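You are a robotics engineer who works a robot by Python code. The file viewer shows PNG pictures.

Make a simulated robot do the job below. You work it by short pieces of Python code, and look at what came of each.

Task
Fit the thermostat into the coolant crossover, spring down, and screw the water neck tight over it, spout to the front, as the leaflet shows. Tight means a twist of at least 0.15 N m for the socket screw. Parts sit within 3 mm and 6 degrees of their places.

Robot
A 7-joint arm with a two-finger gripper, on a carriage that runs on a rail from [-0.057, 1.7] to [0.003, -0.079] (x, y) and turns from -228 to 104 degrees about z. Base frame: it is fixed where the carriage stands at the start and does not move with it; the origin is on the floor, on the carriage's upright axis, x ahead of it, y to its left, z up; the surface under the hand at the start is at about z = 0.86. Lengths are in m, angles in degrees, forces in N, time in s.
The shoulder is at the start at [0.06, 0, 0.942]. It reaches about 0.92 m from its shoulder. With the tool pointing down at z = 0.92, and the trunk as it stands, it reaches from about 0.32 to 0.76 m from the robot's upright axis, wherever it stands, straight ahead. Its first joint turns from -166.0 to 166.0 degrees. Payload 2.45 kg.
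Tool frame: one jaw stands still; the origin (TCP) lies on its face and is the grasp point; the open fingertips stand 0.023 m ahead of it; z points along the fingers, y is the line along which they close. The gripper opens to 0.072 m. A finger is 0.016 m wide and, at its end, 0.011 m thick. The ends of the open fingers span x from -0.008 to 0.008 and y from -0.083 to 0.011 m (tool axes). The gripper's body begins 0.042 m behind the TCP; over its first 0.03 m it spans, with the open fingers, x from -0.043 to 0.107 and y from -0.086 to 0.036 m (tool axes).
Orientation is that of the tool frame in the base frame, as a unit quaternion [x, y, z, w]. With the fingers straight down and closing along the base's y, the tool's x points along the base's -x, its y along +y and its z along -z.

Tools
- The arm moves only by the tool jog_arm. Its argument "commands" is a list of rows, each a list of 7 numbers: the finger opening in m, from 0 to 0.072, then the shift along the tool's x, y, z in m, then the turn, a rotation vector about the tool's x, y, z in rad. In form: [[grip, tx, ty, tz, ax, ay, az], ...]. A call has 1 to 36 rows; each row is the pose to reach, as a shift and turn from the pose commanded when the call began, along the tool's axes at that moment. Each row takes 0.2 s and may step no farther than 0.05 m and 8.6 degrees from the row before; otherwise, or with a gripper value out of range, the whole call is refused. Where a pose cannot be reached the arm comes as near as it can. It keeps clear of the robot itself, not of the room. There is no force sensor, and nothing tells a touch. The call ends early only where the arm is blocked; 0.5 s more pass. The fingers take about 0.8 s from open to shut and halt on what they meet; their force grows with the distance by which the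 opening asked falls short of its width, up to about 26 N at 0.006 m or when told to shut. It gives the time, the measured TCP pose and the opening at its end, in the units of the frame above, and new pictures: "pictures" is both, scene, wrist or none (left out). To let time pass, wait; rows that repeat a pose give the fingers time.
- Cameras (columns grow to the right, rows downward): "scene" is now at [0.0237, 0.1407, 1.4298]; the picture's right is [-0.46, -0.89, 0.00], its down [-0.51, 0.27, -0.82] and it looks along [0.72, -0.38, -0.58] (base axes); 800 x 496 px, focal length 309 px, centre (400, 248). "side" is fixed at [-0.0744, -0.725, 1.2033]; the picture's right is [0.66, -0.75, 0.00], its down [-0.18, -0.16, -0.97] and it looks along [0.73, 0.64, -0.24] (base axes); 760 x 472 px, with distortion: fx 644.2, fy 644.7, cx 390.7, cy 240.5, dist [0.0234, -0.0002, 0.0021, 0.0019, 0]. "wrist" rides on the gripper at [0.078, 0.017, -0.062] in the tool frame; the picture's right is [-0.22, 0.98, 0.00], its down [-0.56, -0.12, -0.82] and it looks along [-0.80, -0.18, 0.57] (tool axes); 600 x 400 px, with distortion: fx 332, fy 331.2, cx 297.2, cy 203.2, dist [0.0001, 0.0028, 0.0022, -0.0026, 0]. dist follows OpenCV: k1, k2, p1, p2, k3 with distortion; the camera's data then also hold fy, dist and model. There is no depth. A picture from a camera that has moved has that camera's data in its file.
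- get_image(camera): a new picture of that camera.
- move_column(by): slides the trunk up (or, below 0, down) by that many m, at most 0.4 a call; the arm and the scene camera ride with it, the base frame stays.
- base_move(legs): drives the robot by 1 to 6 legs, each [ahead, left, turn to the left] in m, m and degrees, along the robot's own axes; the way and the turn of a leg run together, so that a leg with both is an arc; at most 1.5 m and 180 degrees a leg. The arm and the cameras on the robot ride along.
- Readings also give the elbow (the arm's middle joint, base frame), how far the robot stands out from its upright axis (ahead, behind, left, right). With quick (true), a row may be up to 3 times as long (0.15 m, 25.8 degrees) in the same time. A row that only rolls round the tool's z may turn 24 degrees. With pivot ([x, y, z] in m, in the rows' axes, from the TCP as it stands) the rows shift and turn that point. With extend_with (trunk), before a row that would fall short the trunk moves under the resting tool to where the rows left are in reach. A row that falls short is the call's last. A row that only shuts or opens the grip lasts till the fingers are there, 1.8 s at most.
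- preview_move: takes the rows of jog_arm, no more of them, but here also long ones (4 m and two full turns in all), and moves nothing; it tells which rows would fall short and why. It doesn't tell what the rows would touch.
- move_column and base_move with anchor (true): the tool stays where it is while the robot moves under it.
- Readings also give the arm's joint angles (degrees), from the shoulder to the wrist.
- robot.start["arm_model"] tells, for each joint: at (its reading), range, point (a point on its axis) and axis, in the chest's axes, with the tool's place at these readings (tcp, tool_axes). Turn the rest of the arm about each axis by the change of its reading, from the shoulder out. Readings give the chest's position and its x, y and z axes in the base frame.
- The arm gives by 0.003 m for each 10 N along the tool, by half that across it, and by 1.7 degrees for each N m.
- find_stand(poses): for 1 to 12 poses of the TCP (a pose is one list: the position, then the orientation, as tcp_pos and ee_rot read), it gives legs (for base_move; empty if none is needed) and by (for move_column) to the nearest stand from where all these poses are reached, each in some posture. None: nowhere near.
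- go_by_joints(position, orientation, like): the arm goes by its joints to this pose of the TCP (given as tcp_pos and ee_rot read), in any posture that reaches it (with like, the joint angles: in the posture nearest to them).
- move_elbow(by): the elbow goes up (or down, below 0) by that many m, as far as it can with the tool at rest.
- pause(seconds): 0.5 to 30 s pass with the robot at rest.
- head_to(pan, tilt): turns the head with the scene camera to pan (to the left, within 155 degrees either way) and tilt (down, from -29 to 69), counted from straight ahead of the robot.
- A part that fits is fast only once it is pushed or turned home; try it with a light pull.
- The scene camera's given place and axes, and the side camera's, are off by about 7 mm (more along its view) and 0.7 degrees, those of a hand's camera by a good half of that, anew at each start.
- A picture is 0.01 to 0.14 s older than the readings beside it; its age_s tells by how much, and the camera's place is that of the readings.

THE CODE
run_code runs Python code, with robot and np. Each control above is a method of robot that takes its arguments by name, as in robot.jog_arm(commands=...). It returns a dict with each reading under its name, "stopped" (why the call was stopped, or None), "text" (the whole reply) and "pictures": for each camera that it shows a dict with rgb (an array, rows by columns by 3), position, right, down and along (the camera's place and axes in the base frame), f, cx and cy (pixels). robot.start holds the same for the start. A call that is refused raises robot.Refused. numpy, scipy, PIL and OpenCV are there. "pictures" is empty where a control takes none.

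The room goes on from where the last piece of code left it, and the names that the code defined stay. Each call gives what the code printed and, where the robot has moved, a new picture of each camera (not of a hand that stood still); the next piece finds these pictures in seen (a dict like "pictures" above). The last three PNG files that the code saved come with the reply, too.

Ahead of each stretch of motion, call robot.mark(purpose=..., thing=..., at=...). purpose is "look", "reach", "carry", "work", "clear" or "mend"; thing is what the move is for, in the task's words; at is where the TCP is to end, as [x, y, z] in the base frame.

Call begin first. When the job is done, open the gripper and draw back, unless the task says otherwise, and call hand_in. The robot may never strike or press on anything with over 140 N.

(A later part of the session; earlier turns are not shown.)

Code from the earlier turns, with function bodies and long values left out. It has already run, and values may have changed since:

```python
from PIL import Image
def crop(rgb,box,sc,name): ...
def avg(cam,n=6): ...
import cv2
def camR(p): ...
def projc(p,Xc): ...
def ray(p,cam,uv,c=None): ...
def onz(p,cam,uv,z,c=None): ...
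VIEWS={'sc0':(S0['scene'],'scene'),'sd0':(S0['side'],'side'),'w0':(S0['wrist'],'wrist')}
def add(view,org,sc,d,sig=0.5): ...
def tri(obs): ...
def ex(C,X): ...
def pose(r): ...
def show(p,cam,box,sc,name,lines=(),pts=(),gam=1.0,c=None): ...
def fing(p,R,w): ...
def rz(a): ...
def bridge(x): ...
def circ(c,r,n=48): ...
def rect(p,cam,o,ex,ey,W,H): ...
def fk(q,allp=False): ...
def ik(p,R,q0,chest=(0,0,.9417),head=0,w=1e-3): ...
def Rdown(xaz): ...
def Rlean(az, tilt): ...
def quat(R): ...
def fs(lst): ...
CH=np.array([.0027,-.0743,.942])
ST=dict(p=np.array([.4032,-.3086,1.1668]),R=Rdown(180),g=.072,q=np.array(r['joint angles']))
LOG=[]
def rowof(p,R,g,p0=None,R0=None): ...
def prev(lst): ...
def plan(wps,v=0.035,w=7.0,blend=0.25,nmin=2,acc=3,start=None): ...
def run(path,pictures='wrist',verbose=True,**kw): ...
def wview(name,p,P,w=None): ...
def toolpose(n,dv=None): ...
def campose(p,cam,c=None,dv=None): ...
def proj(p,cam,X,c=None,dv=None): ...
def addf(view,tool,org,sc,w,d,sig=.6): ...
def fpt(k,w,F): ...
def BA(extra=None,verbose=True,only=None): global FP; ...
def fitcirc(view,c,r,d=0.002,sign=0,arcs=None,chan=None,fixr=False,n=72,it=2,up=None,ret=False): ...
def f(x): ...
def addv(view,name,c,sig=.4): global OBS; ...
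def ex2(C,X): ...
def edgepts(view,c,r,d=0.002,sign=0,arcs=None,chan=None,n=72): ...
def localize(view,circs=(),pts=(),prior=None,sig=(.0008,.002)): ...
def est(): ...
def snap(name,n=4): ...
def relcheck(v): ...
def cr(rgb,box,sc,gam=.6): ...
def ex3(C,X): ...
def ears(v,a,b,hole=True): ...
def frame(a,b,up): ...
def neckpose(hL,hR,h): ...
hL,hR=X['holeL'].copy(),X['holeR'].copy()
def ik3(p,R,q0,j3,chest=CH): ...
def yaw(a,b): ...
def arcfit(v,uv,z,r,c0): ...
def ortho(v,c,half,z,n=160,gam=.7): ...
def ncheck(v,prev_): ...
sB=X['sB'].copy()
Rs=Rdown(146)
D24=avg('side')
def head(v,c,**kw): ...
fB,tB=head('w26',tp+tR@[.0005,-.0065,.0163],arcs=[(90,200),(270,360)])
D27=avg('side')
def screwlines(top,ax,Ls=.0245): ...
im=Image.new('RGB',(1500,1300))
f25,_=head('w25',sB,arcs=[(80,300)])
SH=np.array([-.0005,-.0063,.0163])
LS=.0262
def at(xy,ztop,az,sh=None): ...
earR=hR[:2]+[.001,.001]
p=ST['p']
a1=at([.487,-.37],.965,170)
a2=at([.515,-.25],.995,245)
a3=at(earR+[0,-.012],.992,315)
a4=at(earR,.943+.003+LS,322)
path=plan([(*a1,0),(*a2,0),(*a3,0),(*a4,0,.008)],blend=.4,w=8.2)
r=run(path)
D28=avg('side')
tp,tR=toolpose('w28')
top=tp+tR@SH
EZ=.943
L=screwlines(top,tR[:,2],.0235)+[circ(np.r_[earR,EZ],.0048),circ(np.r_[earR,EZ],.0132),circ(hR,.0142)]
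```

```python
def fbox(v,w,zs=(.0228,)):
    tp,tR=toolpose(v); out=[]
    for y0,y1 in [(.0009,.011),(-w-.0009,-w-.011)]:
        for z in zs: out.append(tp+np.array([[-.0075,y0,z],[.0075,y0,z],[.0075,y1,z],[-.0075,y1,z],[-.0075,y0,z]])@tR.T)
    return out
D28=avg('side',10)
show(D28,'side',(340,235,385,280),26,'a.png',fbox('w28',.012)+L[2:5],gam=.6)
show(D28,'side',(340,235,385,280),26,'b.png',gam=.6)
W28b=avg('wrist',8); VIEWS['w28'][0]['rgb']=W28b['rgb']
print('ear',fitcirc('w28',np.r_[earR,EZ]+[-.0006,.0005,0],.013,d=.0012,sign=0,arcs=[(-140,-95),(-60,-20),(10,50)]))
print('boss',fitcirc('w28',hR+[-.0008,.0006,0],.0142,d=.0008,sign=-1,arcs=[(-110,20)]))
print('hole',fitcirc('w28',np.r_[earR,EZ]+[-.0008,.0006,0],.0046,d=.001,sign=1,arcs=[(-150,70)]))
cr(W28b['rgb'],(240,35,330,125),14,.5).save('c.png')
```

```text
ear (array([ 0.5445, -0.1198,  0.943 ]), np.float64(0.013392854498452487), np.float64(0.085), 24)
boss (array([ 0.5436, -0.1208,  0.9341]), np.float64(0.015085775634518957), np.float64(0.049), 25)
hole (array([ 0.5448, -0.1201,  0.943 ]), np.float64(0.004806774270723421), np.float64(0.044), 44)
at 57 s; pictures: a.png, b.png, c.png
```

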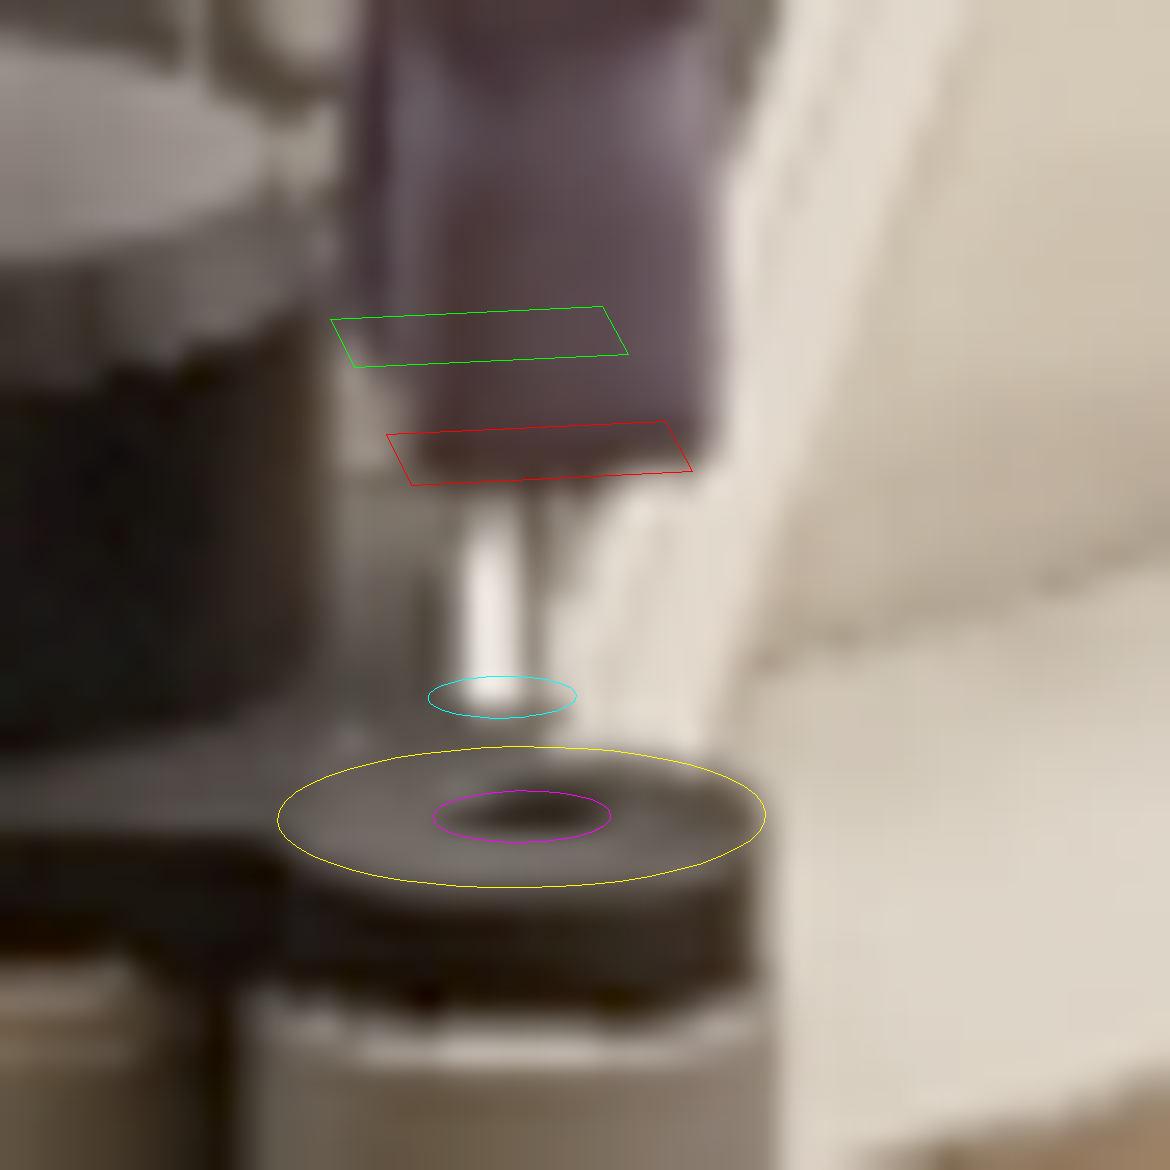

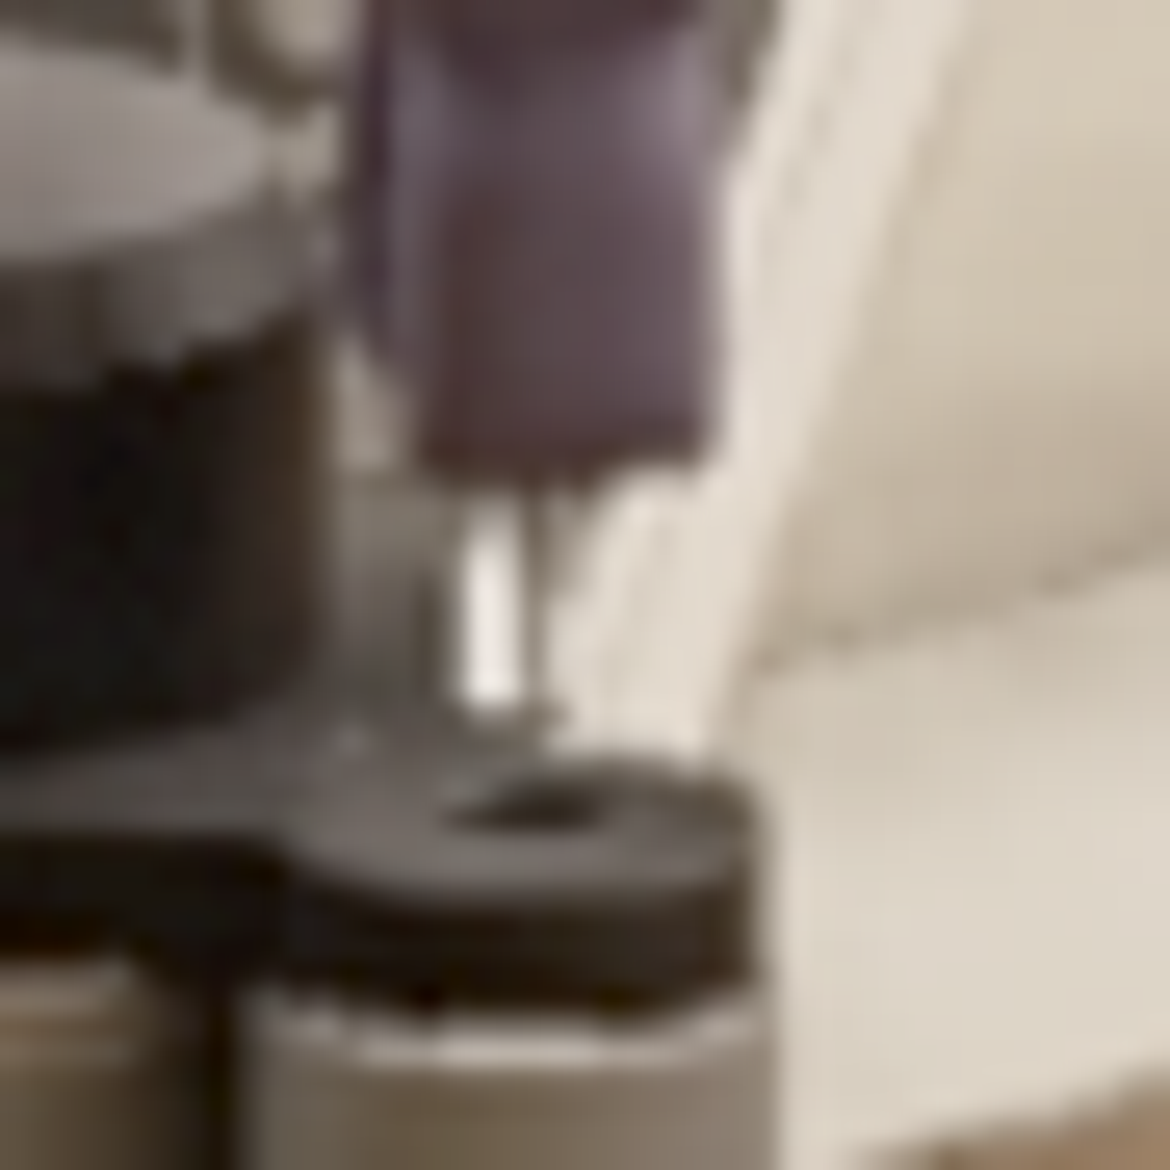

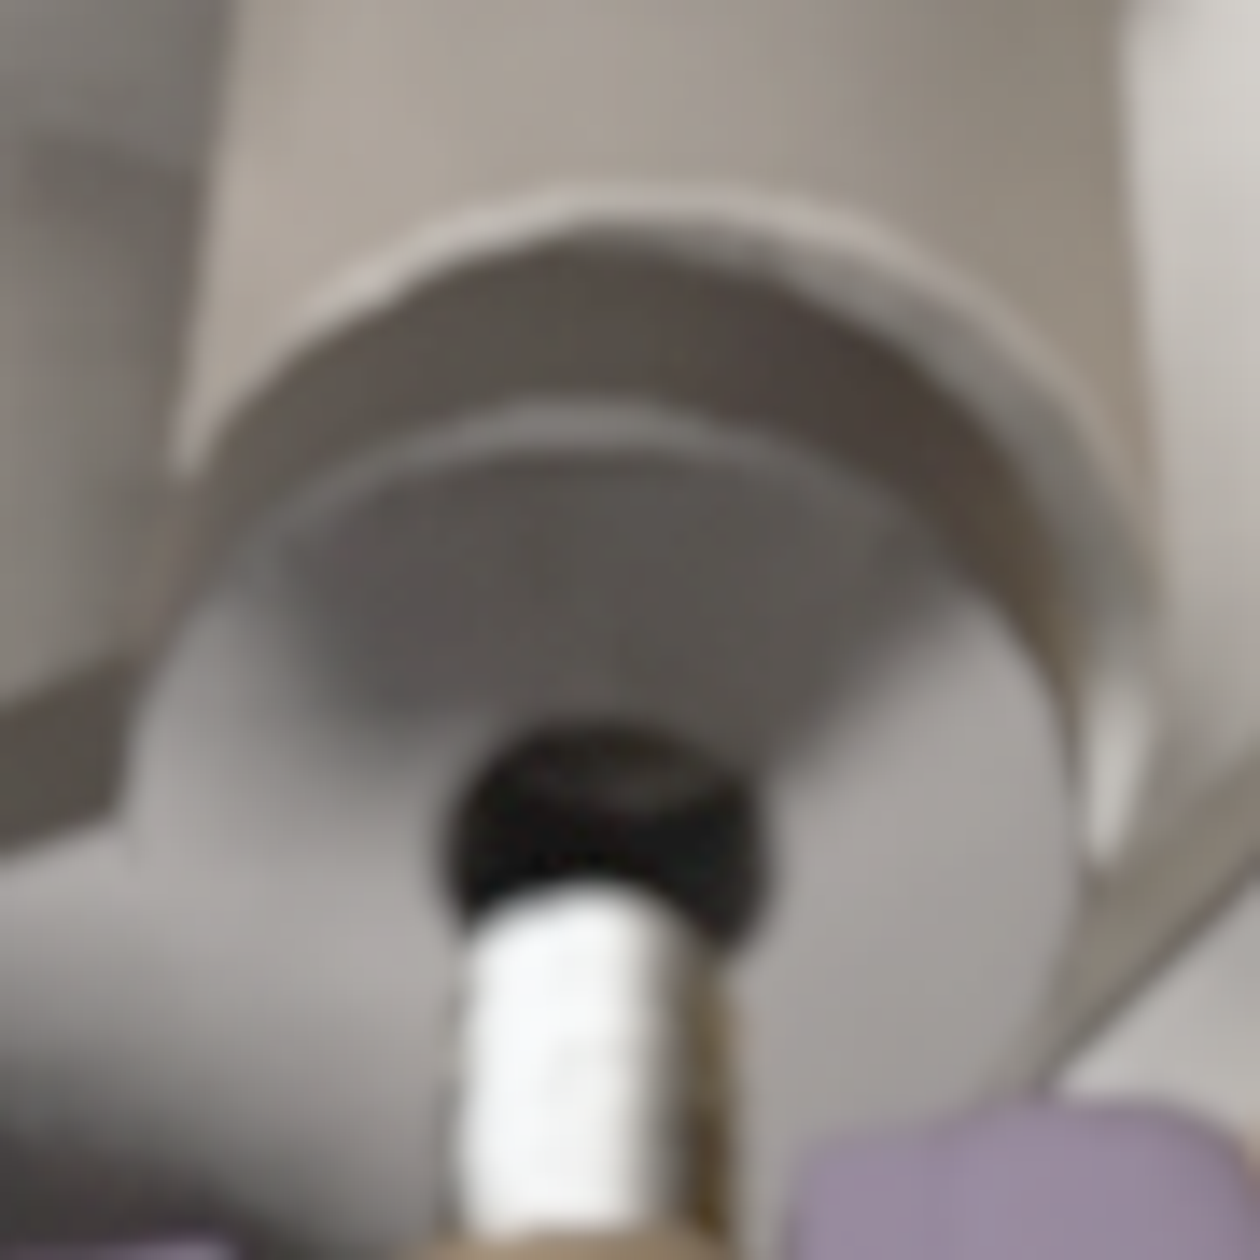

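```python
R=ST['R']
r=run(plan([(ST['p']+R@[.0002,-.0001,.0095],R,0,.003)],acc=2))
W29=snap('w29'); D29=avg('side')
def scheck(v,Dimg,ear,hb,box=(200,20,370,190),sbox=(325,225,395,290)):
    tp,tR=toolpose(v); top=tp+tR@SH; print('top',top)
    L=screwlines(top,tR[:,2],.0235)+[circ(np.r_[ear,EZ],.0048),circ(np.r_[ear,EZ],.0132),circ(hb,.0142)]
    show(*VIEWS[v],box,7,'a.png',L,gam=.6)
    show(Dimg,'side',sbox,15,'c.png',L,gam=.6)
scheck('w29',D29,earR,hR)
```

```text
t 58.7 rows 5 cmd [ 0.5426 -0.1266  0.979 ] err mm [ 0.6 -0.7 -1.4] deg [ 0.    0.   -0.28] w 0.012 q [  19.1   23.1   17.1  100.4  -26.4   67.6 -159.4]
   cam err mm [-0.1 -1.1 -0.7] deg [-0.09 -0.15 -0.3 ]
w29 est dev [ 0.2 -1.2 -1.1] [-0.04 -0.07 -0.25]
top [ 0.5463 -0.1226  0.9616]
at 59 s; pictures: scene, wrist, side, a.png, c.png
```

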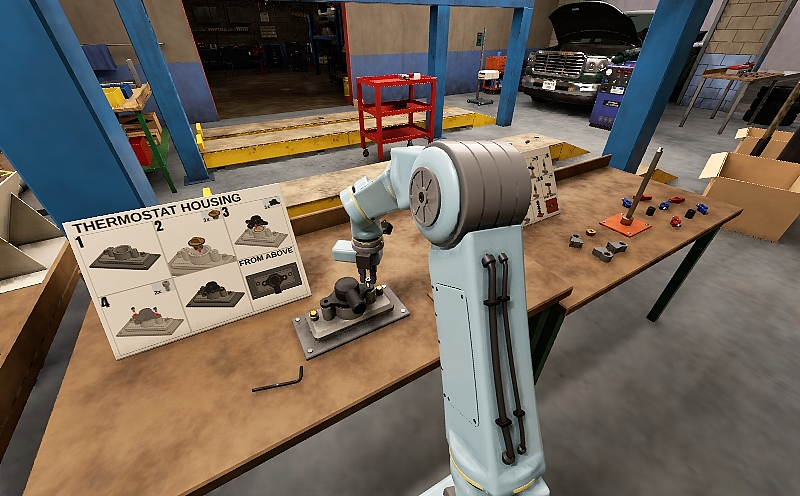

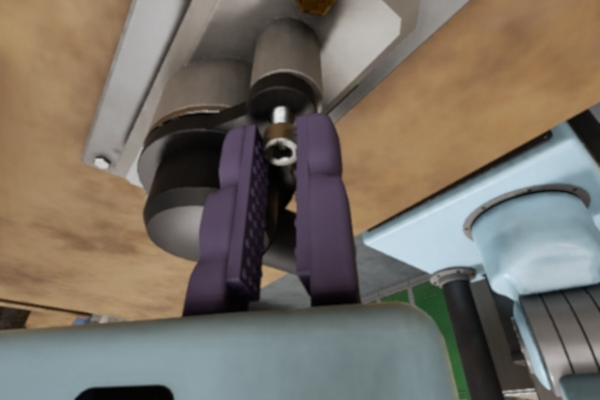

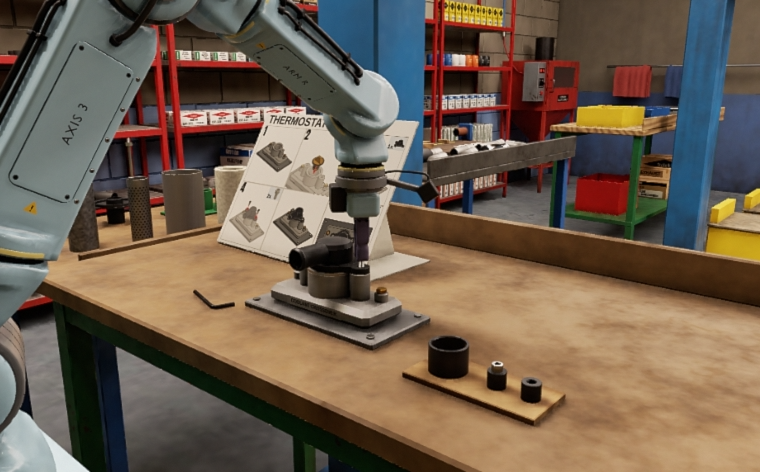

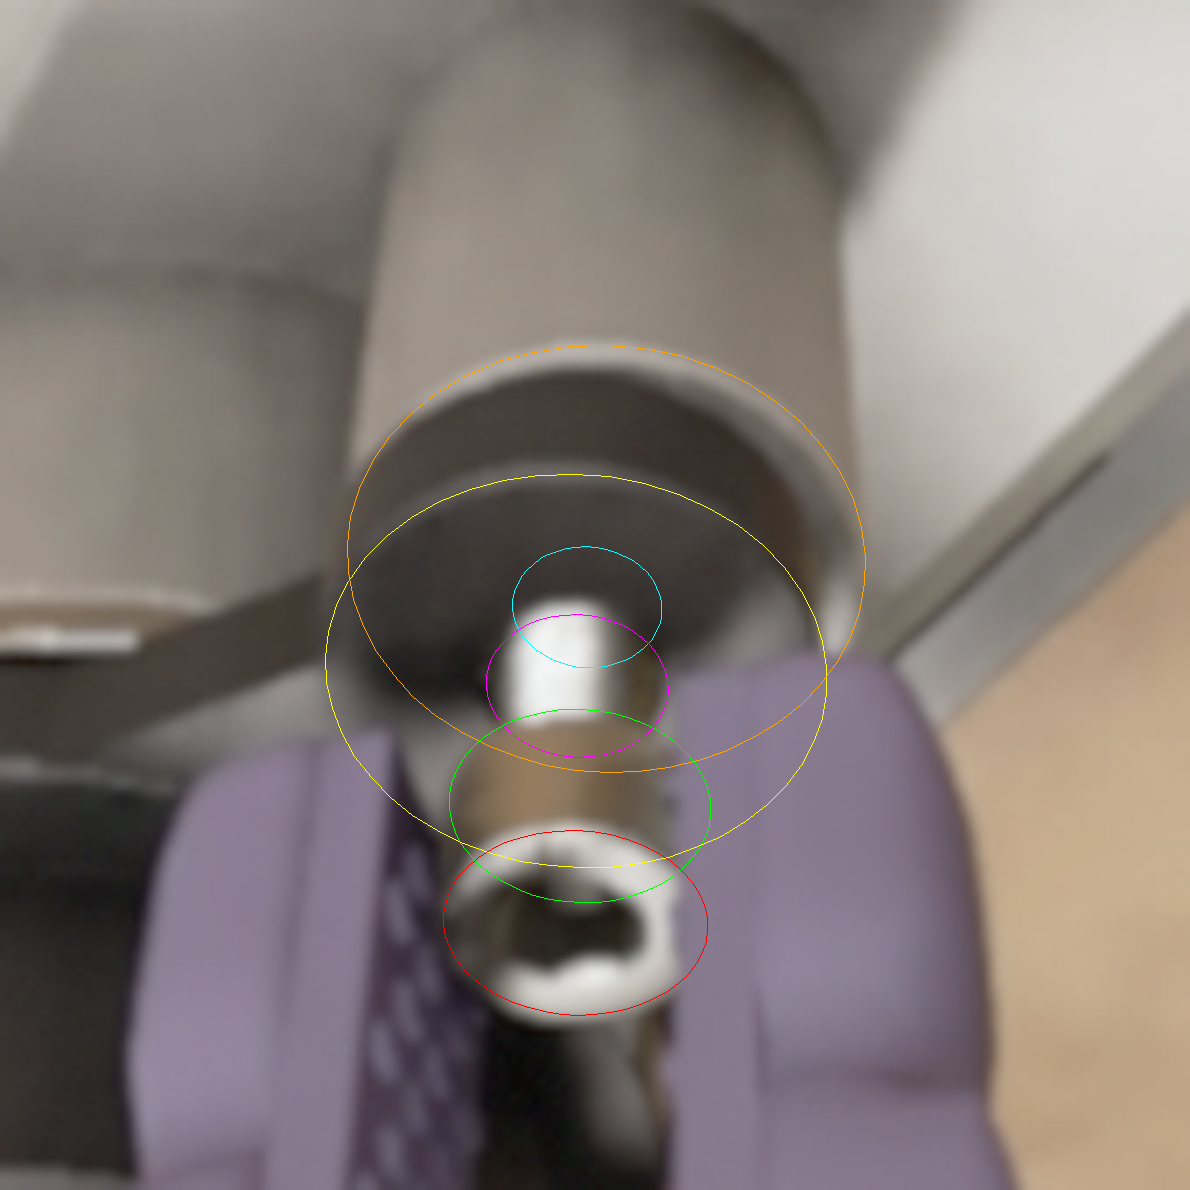

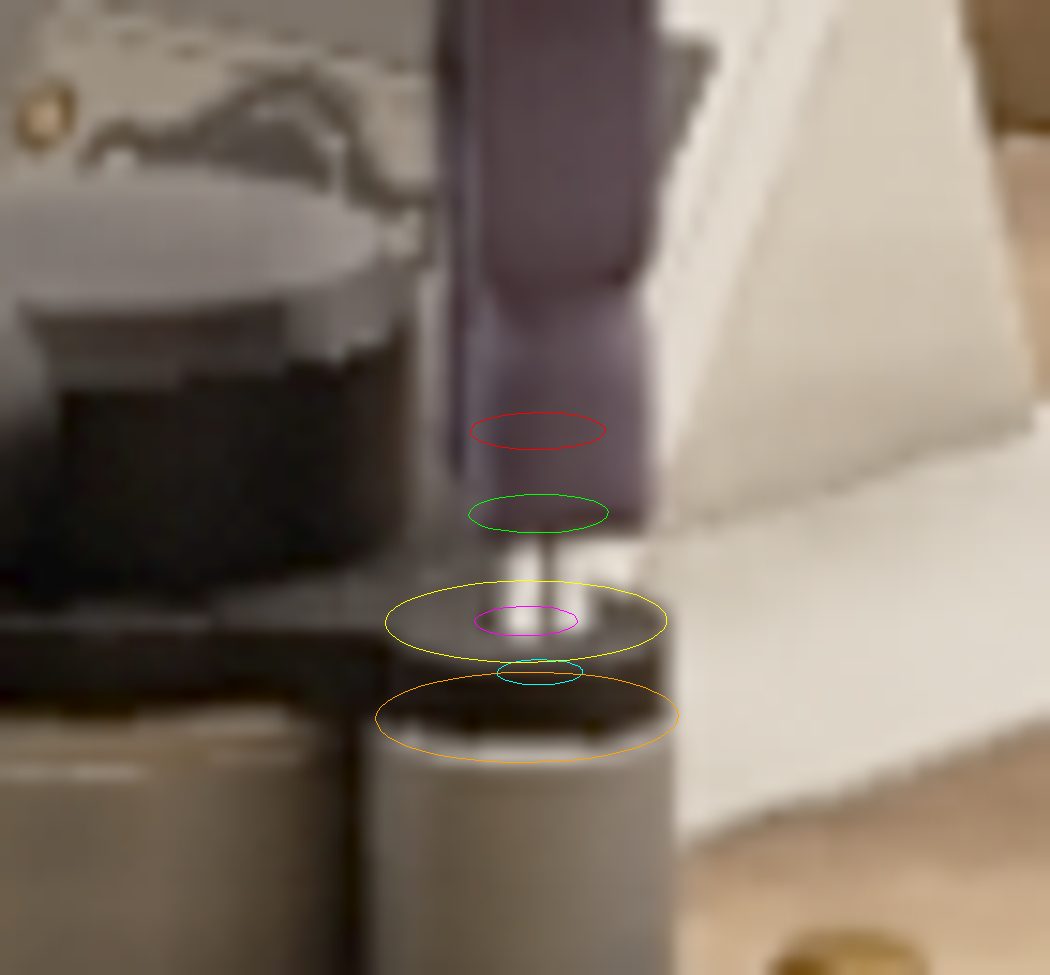

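```python
p=ST['p']+[-.0011,.0002,0]
r=run([(p,R,0),(p+[0,0,-.001],R,0),(p+[0,0,-.0025],R,0)])
W30=snap('w30'); D30=avg('side')
scheck('w30',D30,hR[:2],hR)
```

```text
t 59.6 rows 3 cmd [ 0.5415 -0.1264  0.9765] err mm [-1.5 -1.7 -0.2] deg [-0.04 -0.11 -0.28] w 0.012 q [  19.1   22.9   17.1  100.9  -26.2   67.1 -159.1]
   cam err mm [-2.   0.8 -0. ] deg [-0.   -0.14 -0.22]
w30 est dev [-1.4 -0.8  0.1] [-0.02 -0.14 -0.26]
top [ 0.5437 -0.1219  0.9603]
at 60 s; pictures: scene, wrist, side, a.png, c.png
```

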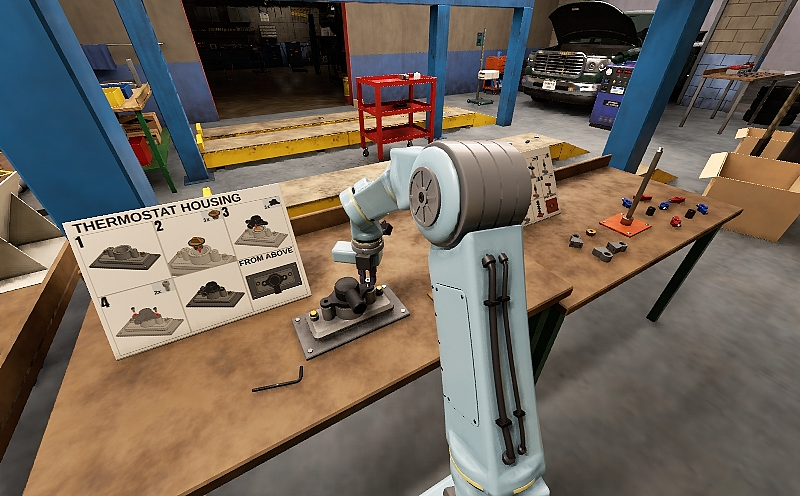

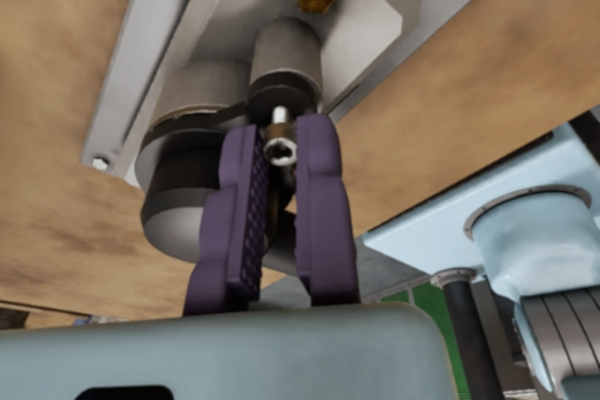

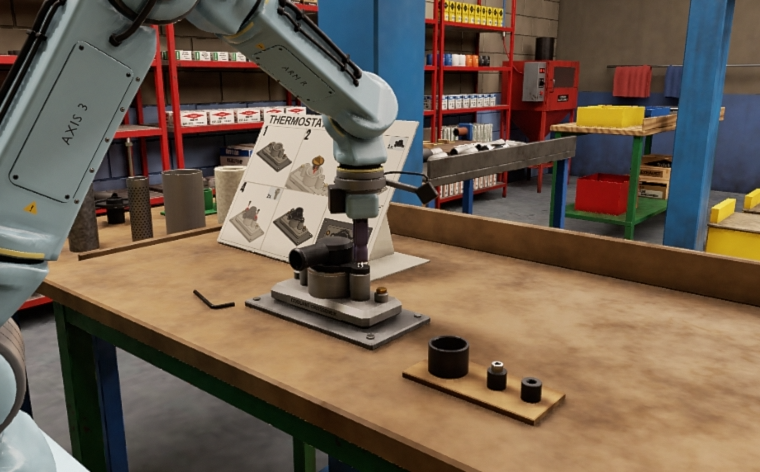

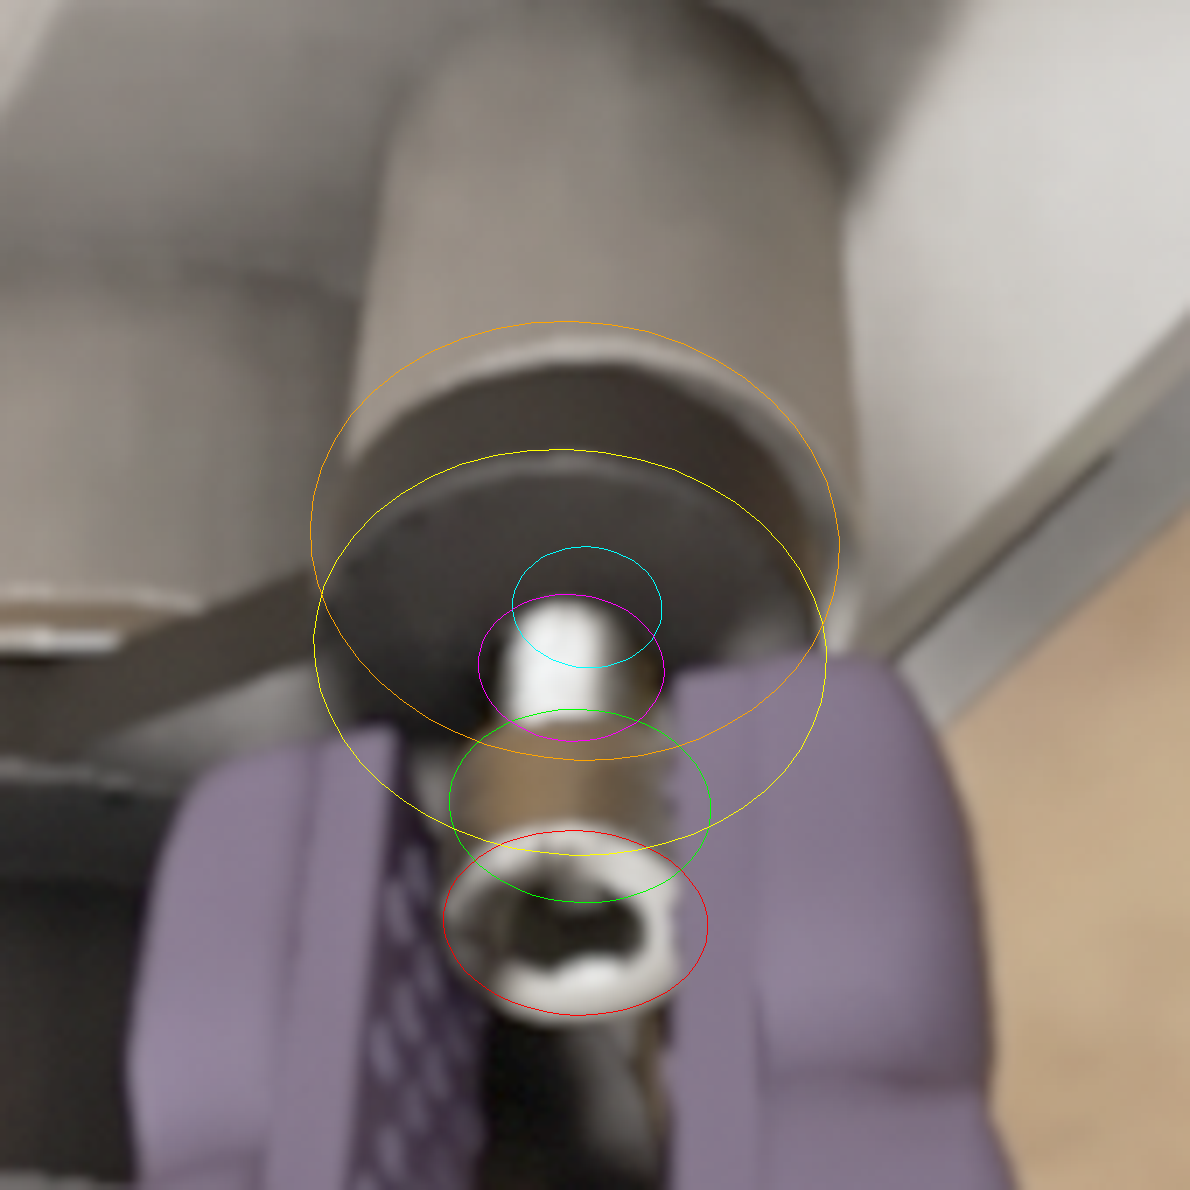

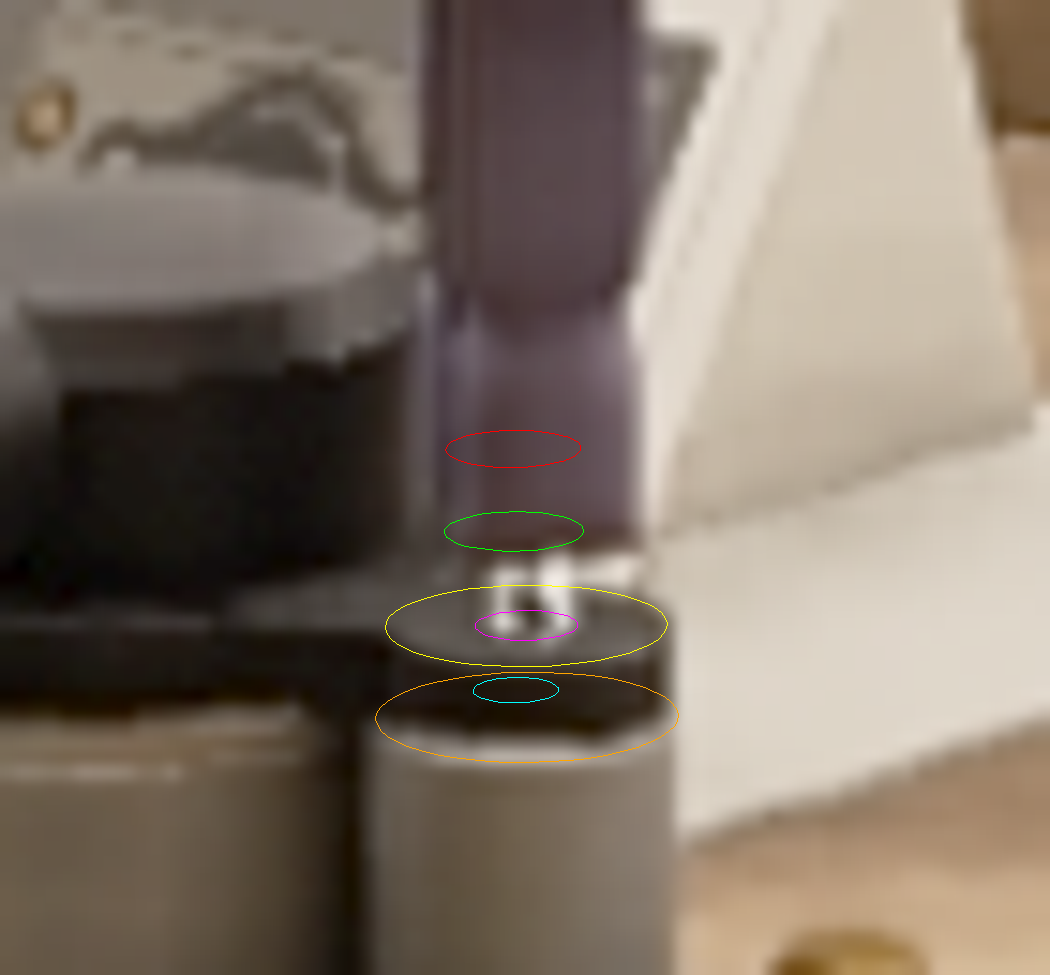

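```python
def shift(A,B,box):
    a=cv2.cvtColor(A[box[1]:box[3],box[0]:box[2]],cv2.COLOR_RGB2GRAY).astype(np.float32); b=cv2.cvtColor(B,cv2.COLOR_RGB2GRAY).astype(np.float32)
    M=np.array([[1,0,box[0]],[0,1,box[1]]],np.float32)
    cc,M=cv2.findTransformECC(a,b,M,cv2.MOTION_TRANSLATION,(3,100,1e-5),None,1)
    return np.round(M[:,2]-box[:2],2),round(cc,3)
for nm,Dn in [('28',D28),('29',D29),('30',D30)]:
    print(nm,'spout',shift(D24['rgb'],Dn['rgb'],(284,244,308,272)),'dome',shift(D24['rgb'],Dn['rgb'],(312,232,345,245)),'ear',shift(D24['rgb'],Dn['rgb'],(348,268,374,277)))
im=Image.new('RGB',(1500,1200))
for i,Wn in enumerate([W28b,W29,W30]):
    im.paste(cr(Wn['rgb'],(130,10,330,270),2,.5).resize((500,650),Image.BICUBIC),(500*i,0))
    im.paste(cr(Wn['rgb'],(235,40,335,150),5,.45),(500*i,650))
im.save('a.png')
for l in LOG[-3:]: print(l['q'],np.round((fk(l['q'])[0]+CH-l['cmd'][0])*1e3,1))
```

```text
28 spout (array([ 0.02, -0.05]), 0.994) dome (array([ 0.07, -0.1 ]), 0.991) ear (array([ 0.05, -0.11]), 0.994)
29 spout (array([0.27, 0.  ]), 0.991) dome (array([ 0.08, -0.09]), 0.987) ear (array([ 0.17, -0.19]), 0.992)
30 spout (array([0.39, 0.02]), 0.989) dome (array([ 0.1 , -0.09]), 0.986) ear (array([ 0.3 , -0.16]), 0.99)
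[  19.    22.2   17.2   99.6  -26.7   69.5 -160.1] [-0.3  1.1  1.1]
[  19.1   23.1   17.1  100.4  -26.4   67.6 -159.4] [ 0.5 -0.8 -0.9]
[  19.1   22.9   17.1  100.9  -26.2   67.1 -159.1] [-0.1 -0.3  0.7]
at 60 s; pictures: a.png
```

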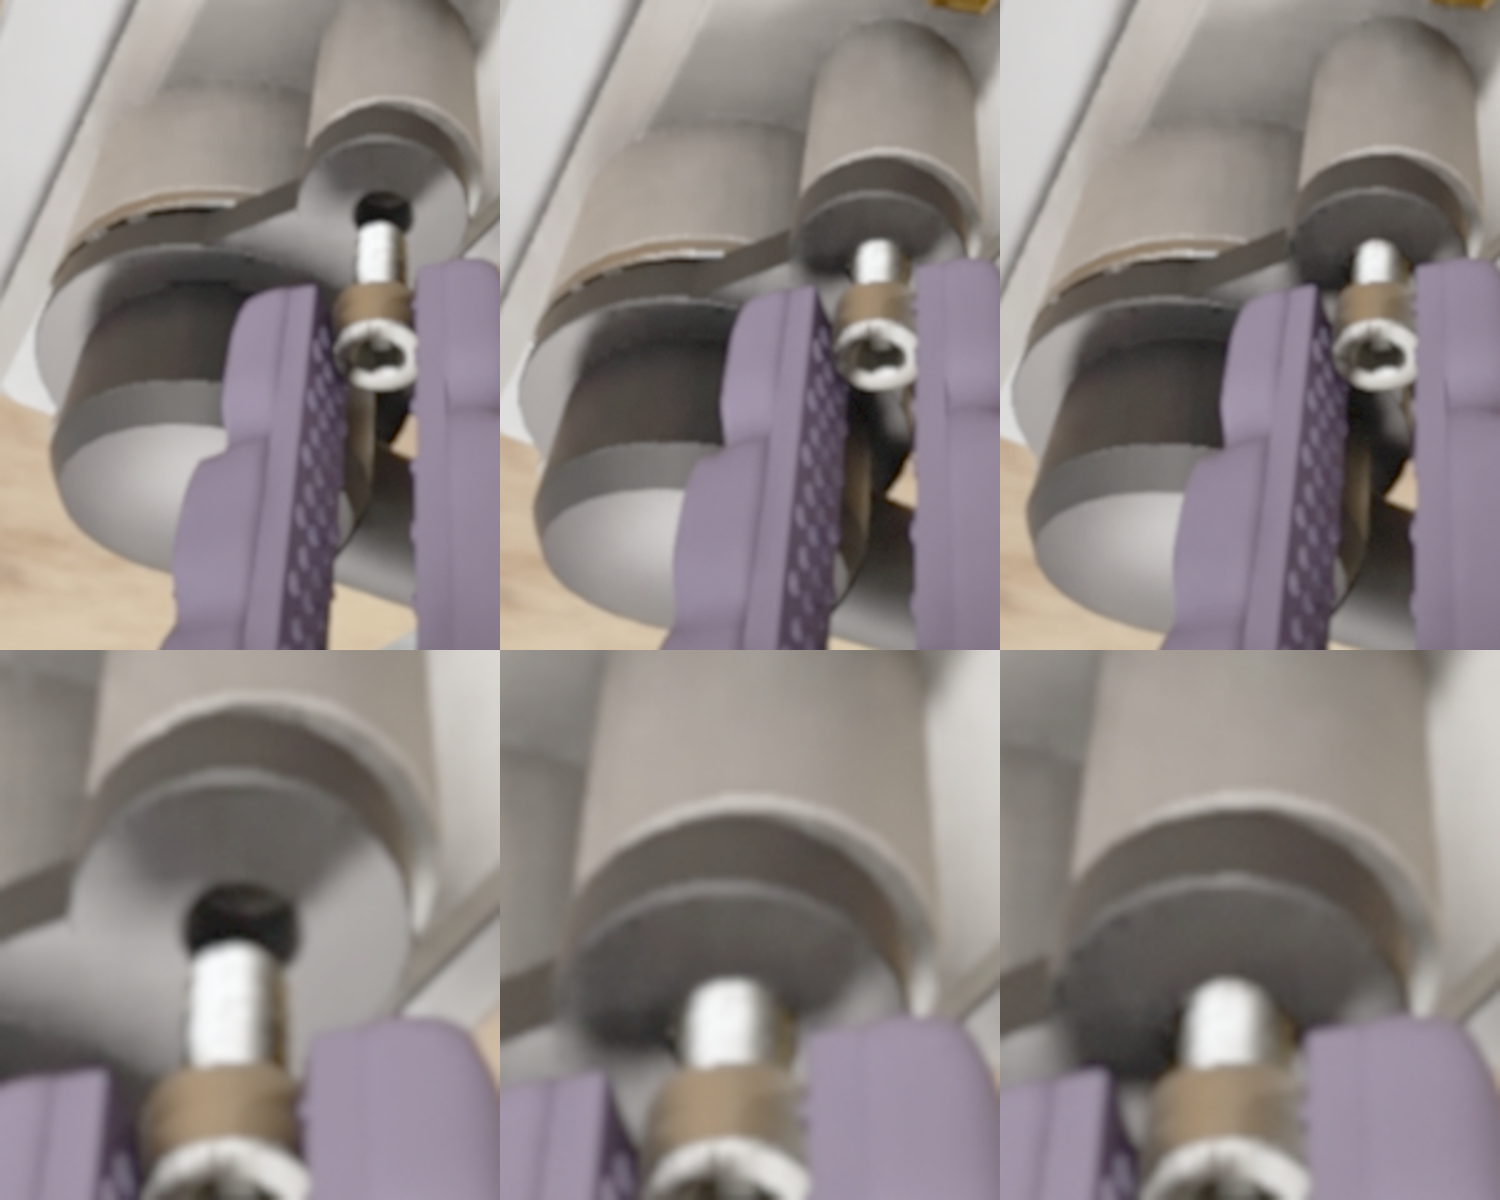

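```python
p=ST['p']+R@[0,.0005,0]
r=run([(p+[0,0,-.0008],R,0),(p+[0,0,-.0025],R,0)])
W31=snap('w31'); D31=avg('side')
for a_,b_ in [(D29,D30),(D30,D31)]: print('hand in side',shift(a_['rgb'],b_['rgb'],(335,165,390,215)),shift(a_['rgb'],b_['rgb'],(410,175,445,205)))
for a_,b_ in [(W29,W30),(W30,W31)]: print('boss in wrist',shift(a_['rgb'],b_['rgb'],(245,20,330,72)))
scheck('w31',D31,hR[:2],hR)
```

```text
t 60.3 rows 2 cmd [ 0.5412 -0.1268  0.974 ] err mm [-0.4 -0.8  1.1] deg [-0.15 -0.07 -0.17] w 0.012 q [  19.1   23.    17.1  101.3  -26.1   66.5 -158.8]
   cam err mm [-1.6 -1.2 -0.4] deg [-0.06 -0.14 -0.26]
w31 est dev [-0.9 -0.9  0.3] [-0.08 -0.13 -0.24]
hand in side (array([-0.85,  1.17]), 0.985) (array([-0.62,  0.9 ]), 0.909)
hand in side (array([-0.51,  2.31]), 0.985) (array([-0.31,  1.89]), 0.87)
boss in wrist (array([ 0.08, -0.84]), 0.994)
boss in wrist (array([-2.22,  3.48]), 0.988)
top [ 0.5438 -0.1225  0.958 ]
at 60 s; pictures: scene, wrist, side, a.png, c.png
```

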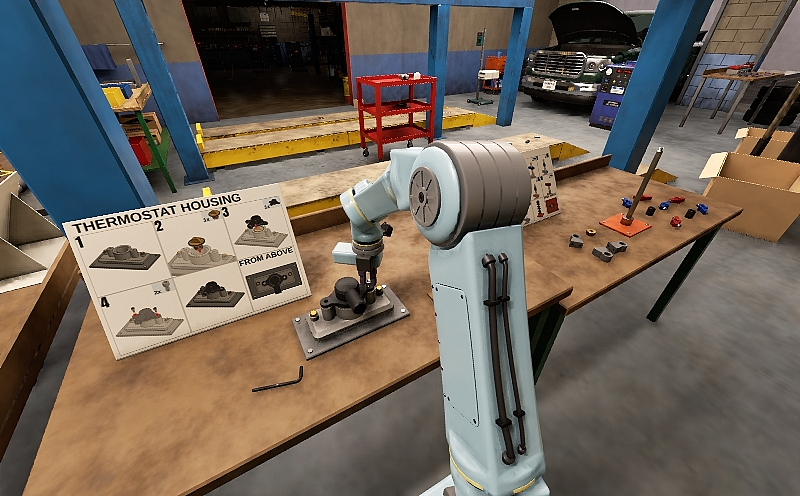

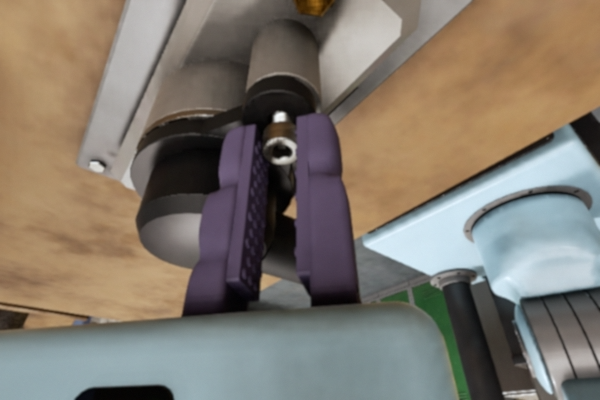

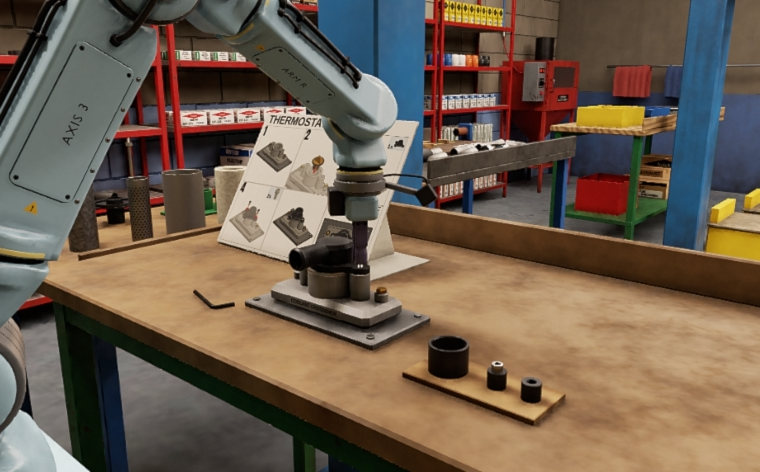

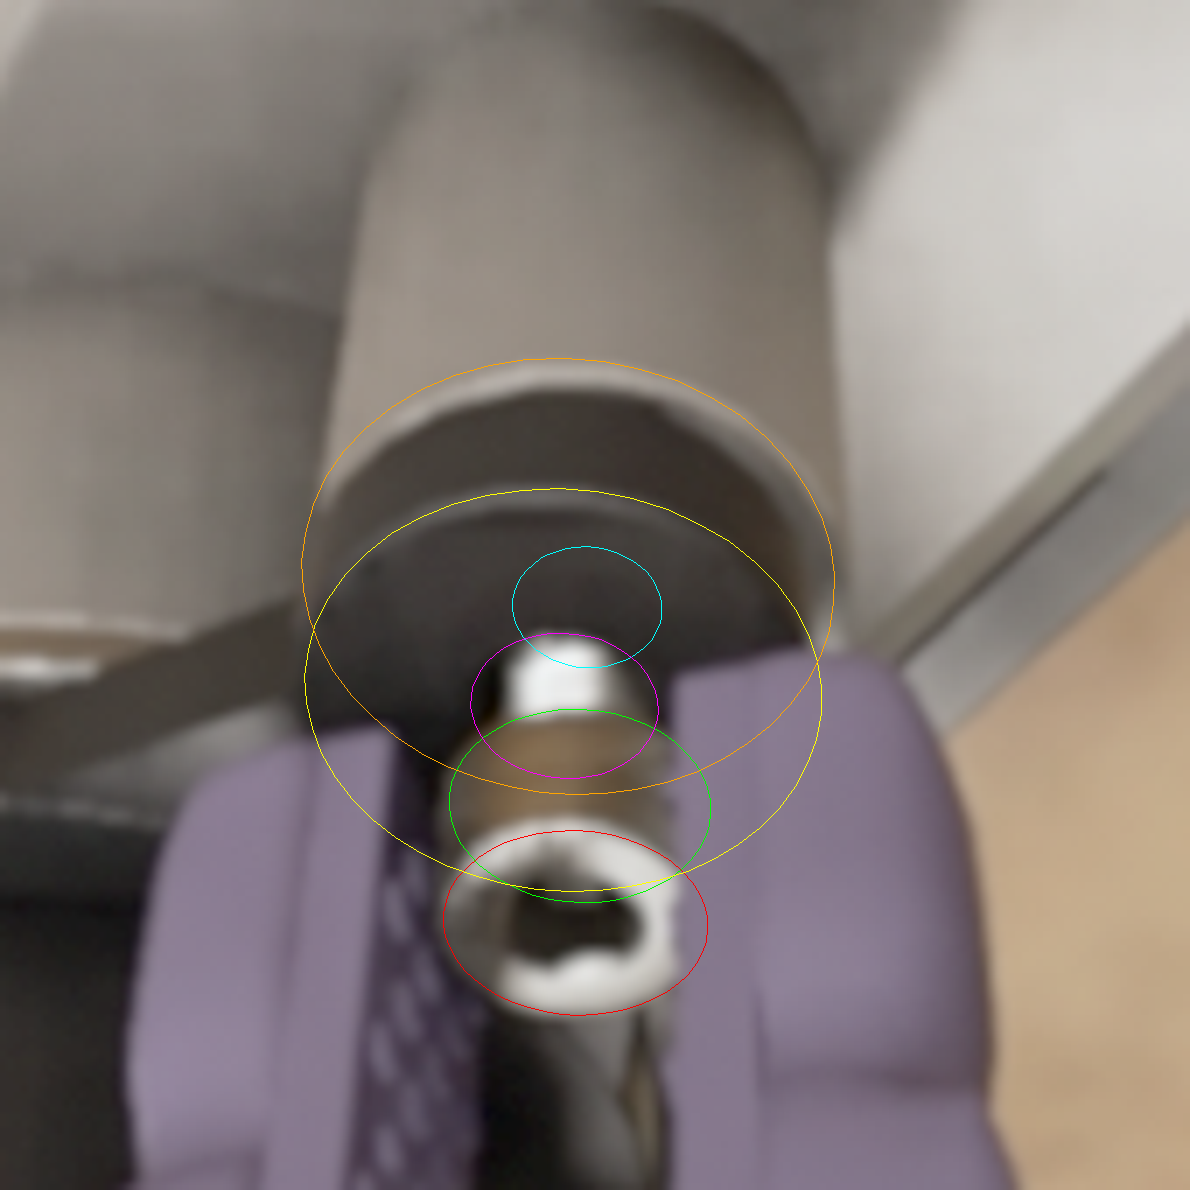

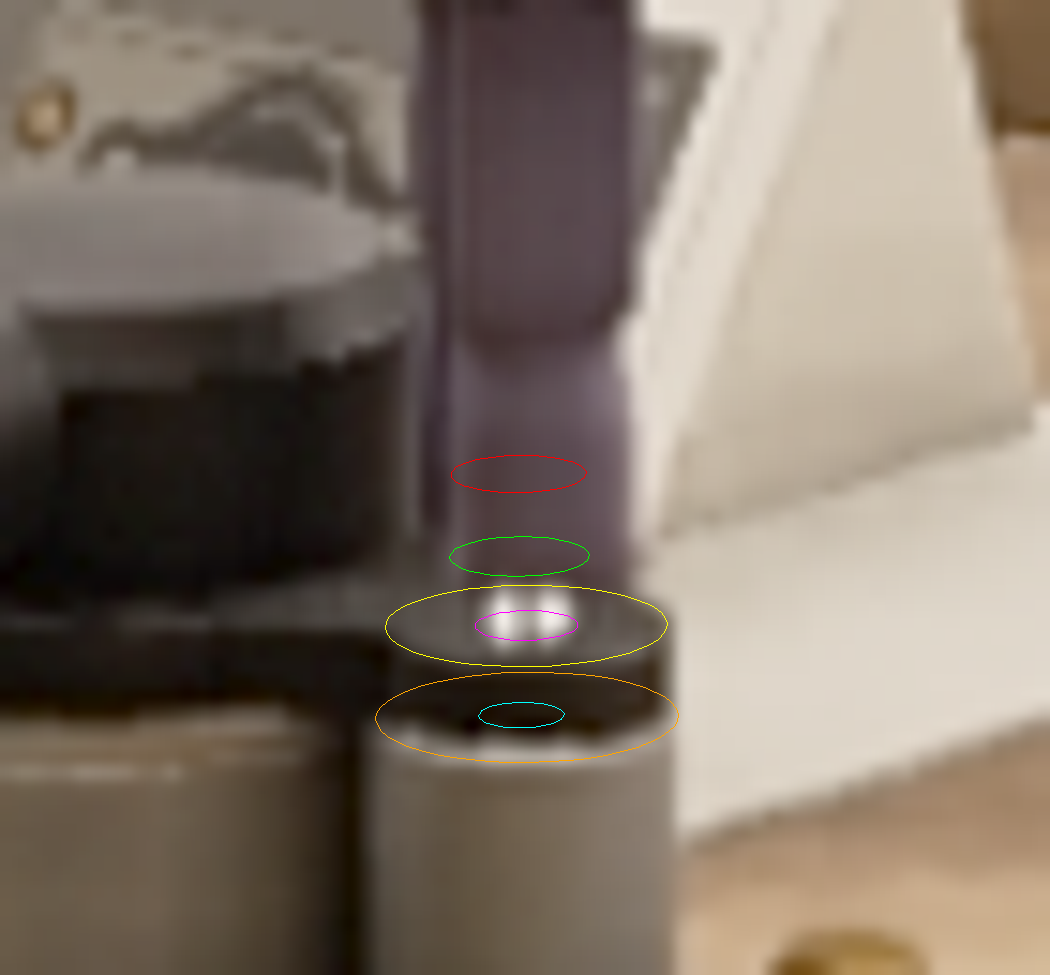

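```python
p=ST['p']
r=run([(p+[0,0,-.001],R,0),(p+[0,0,-.0022],R,0)])
W32=snap('w32'); D32=avg('side')
for a_,b_ in [(D31,D32)]: print('hand in side',shift(a_['rgb'],b_['rgb'],(335,165,390,215)))
for a_,b_ in [(W31,W32)]: print('boss in wrist',shift(a_['rgb'],b_['rgb'],(245,20,330,72)),'head',shift(a_['rgb'],b_['rgb'],(266,132,296,166)),'body',shift(a_['rgb'],b_['rgb'],(380,290,460,340)))
scheck('w32',D32,hR[:2],hR)
```

```text
t 60.9 rows 2 cmd [ 0.5412 -0.1268  0.9718] err mm [-0.4 -0.8  3.3] deg [-0.07 -0.22 -0.17] w 0.012 q [  19.1   23.1   17.1  101.3  -26.1   66.4 -158.8]
   cam err mm [-1.6 -1.2  1.8] deg [-0.05 -0.16 -0.26]
w32 est dev [-0.8 -1.   2.2] [-0.05 -0.18 -0.22]
hand in side (array([-0.04, -0.02]), 0.997)
boss in wrist (array([0.21, 0.04]), 0.999) head (array([ 0.16, -0.07]), 0.998) body (array([0.19, 0.22]), 0.999)
top [ 0.5439 -0.1225  0.9577]
at 61 s; pictures: scene, wrist, side, a.png, c.png
```

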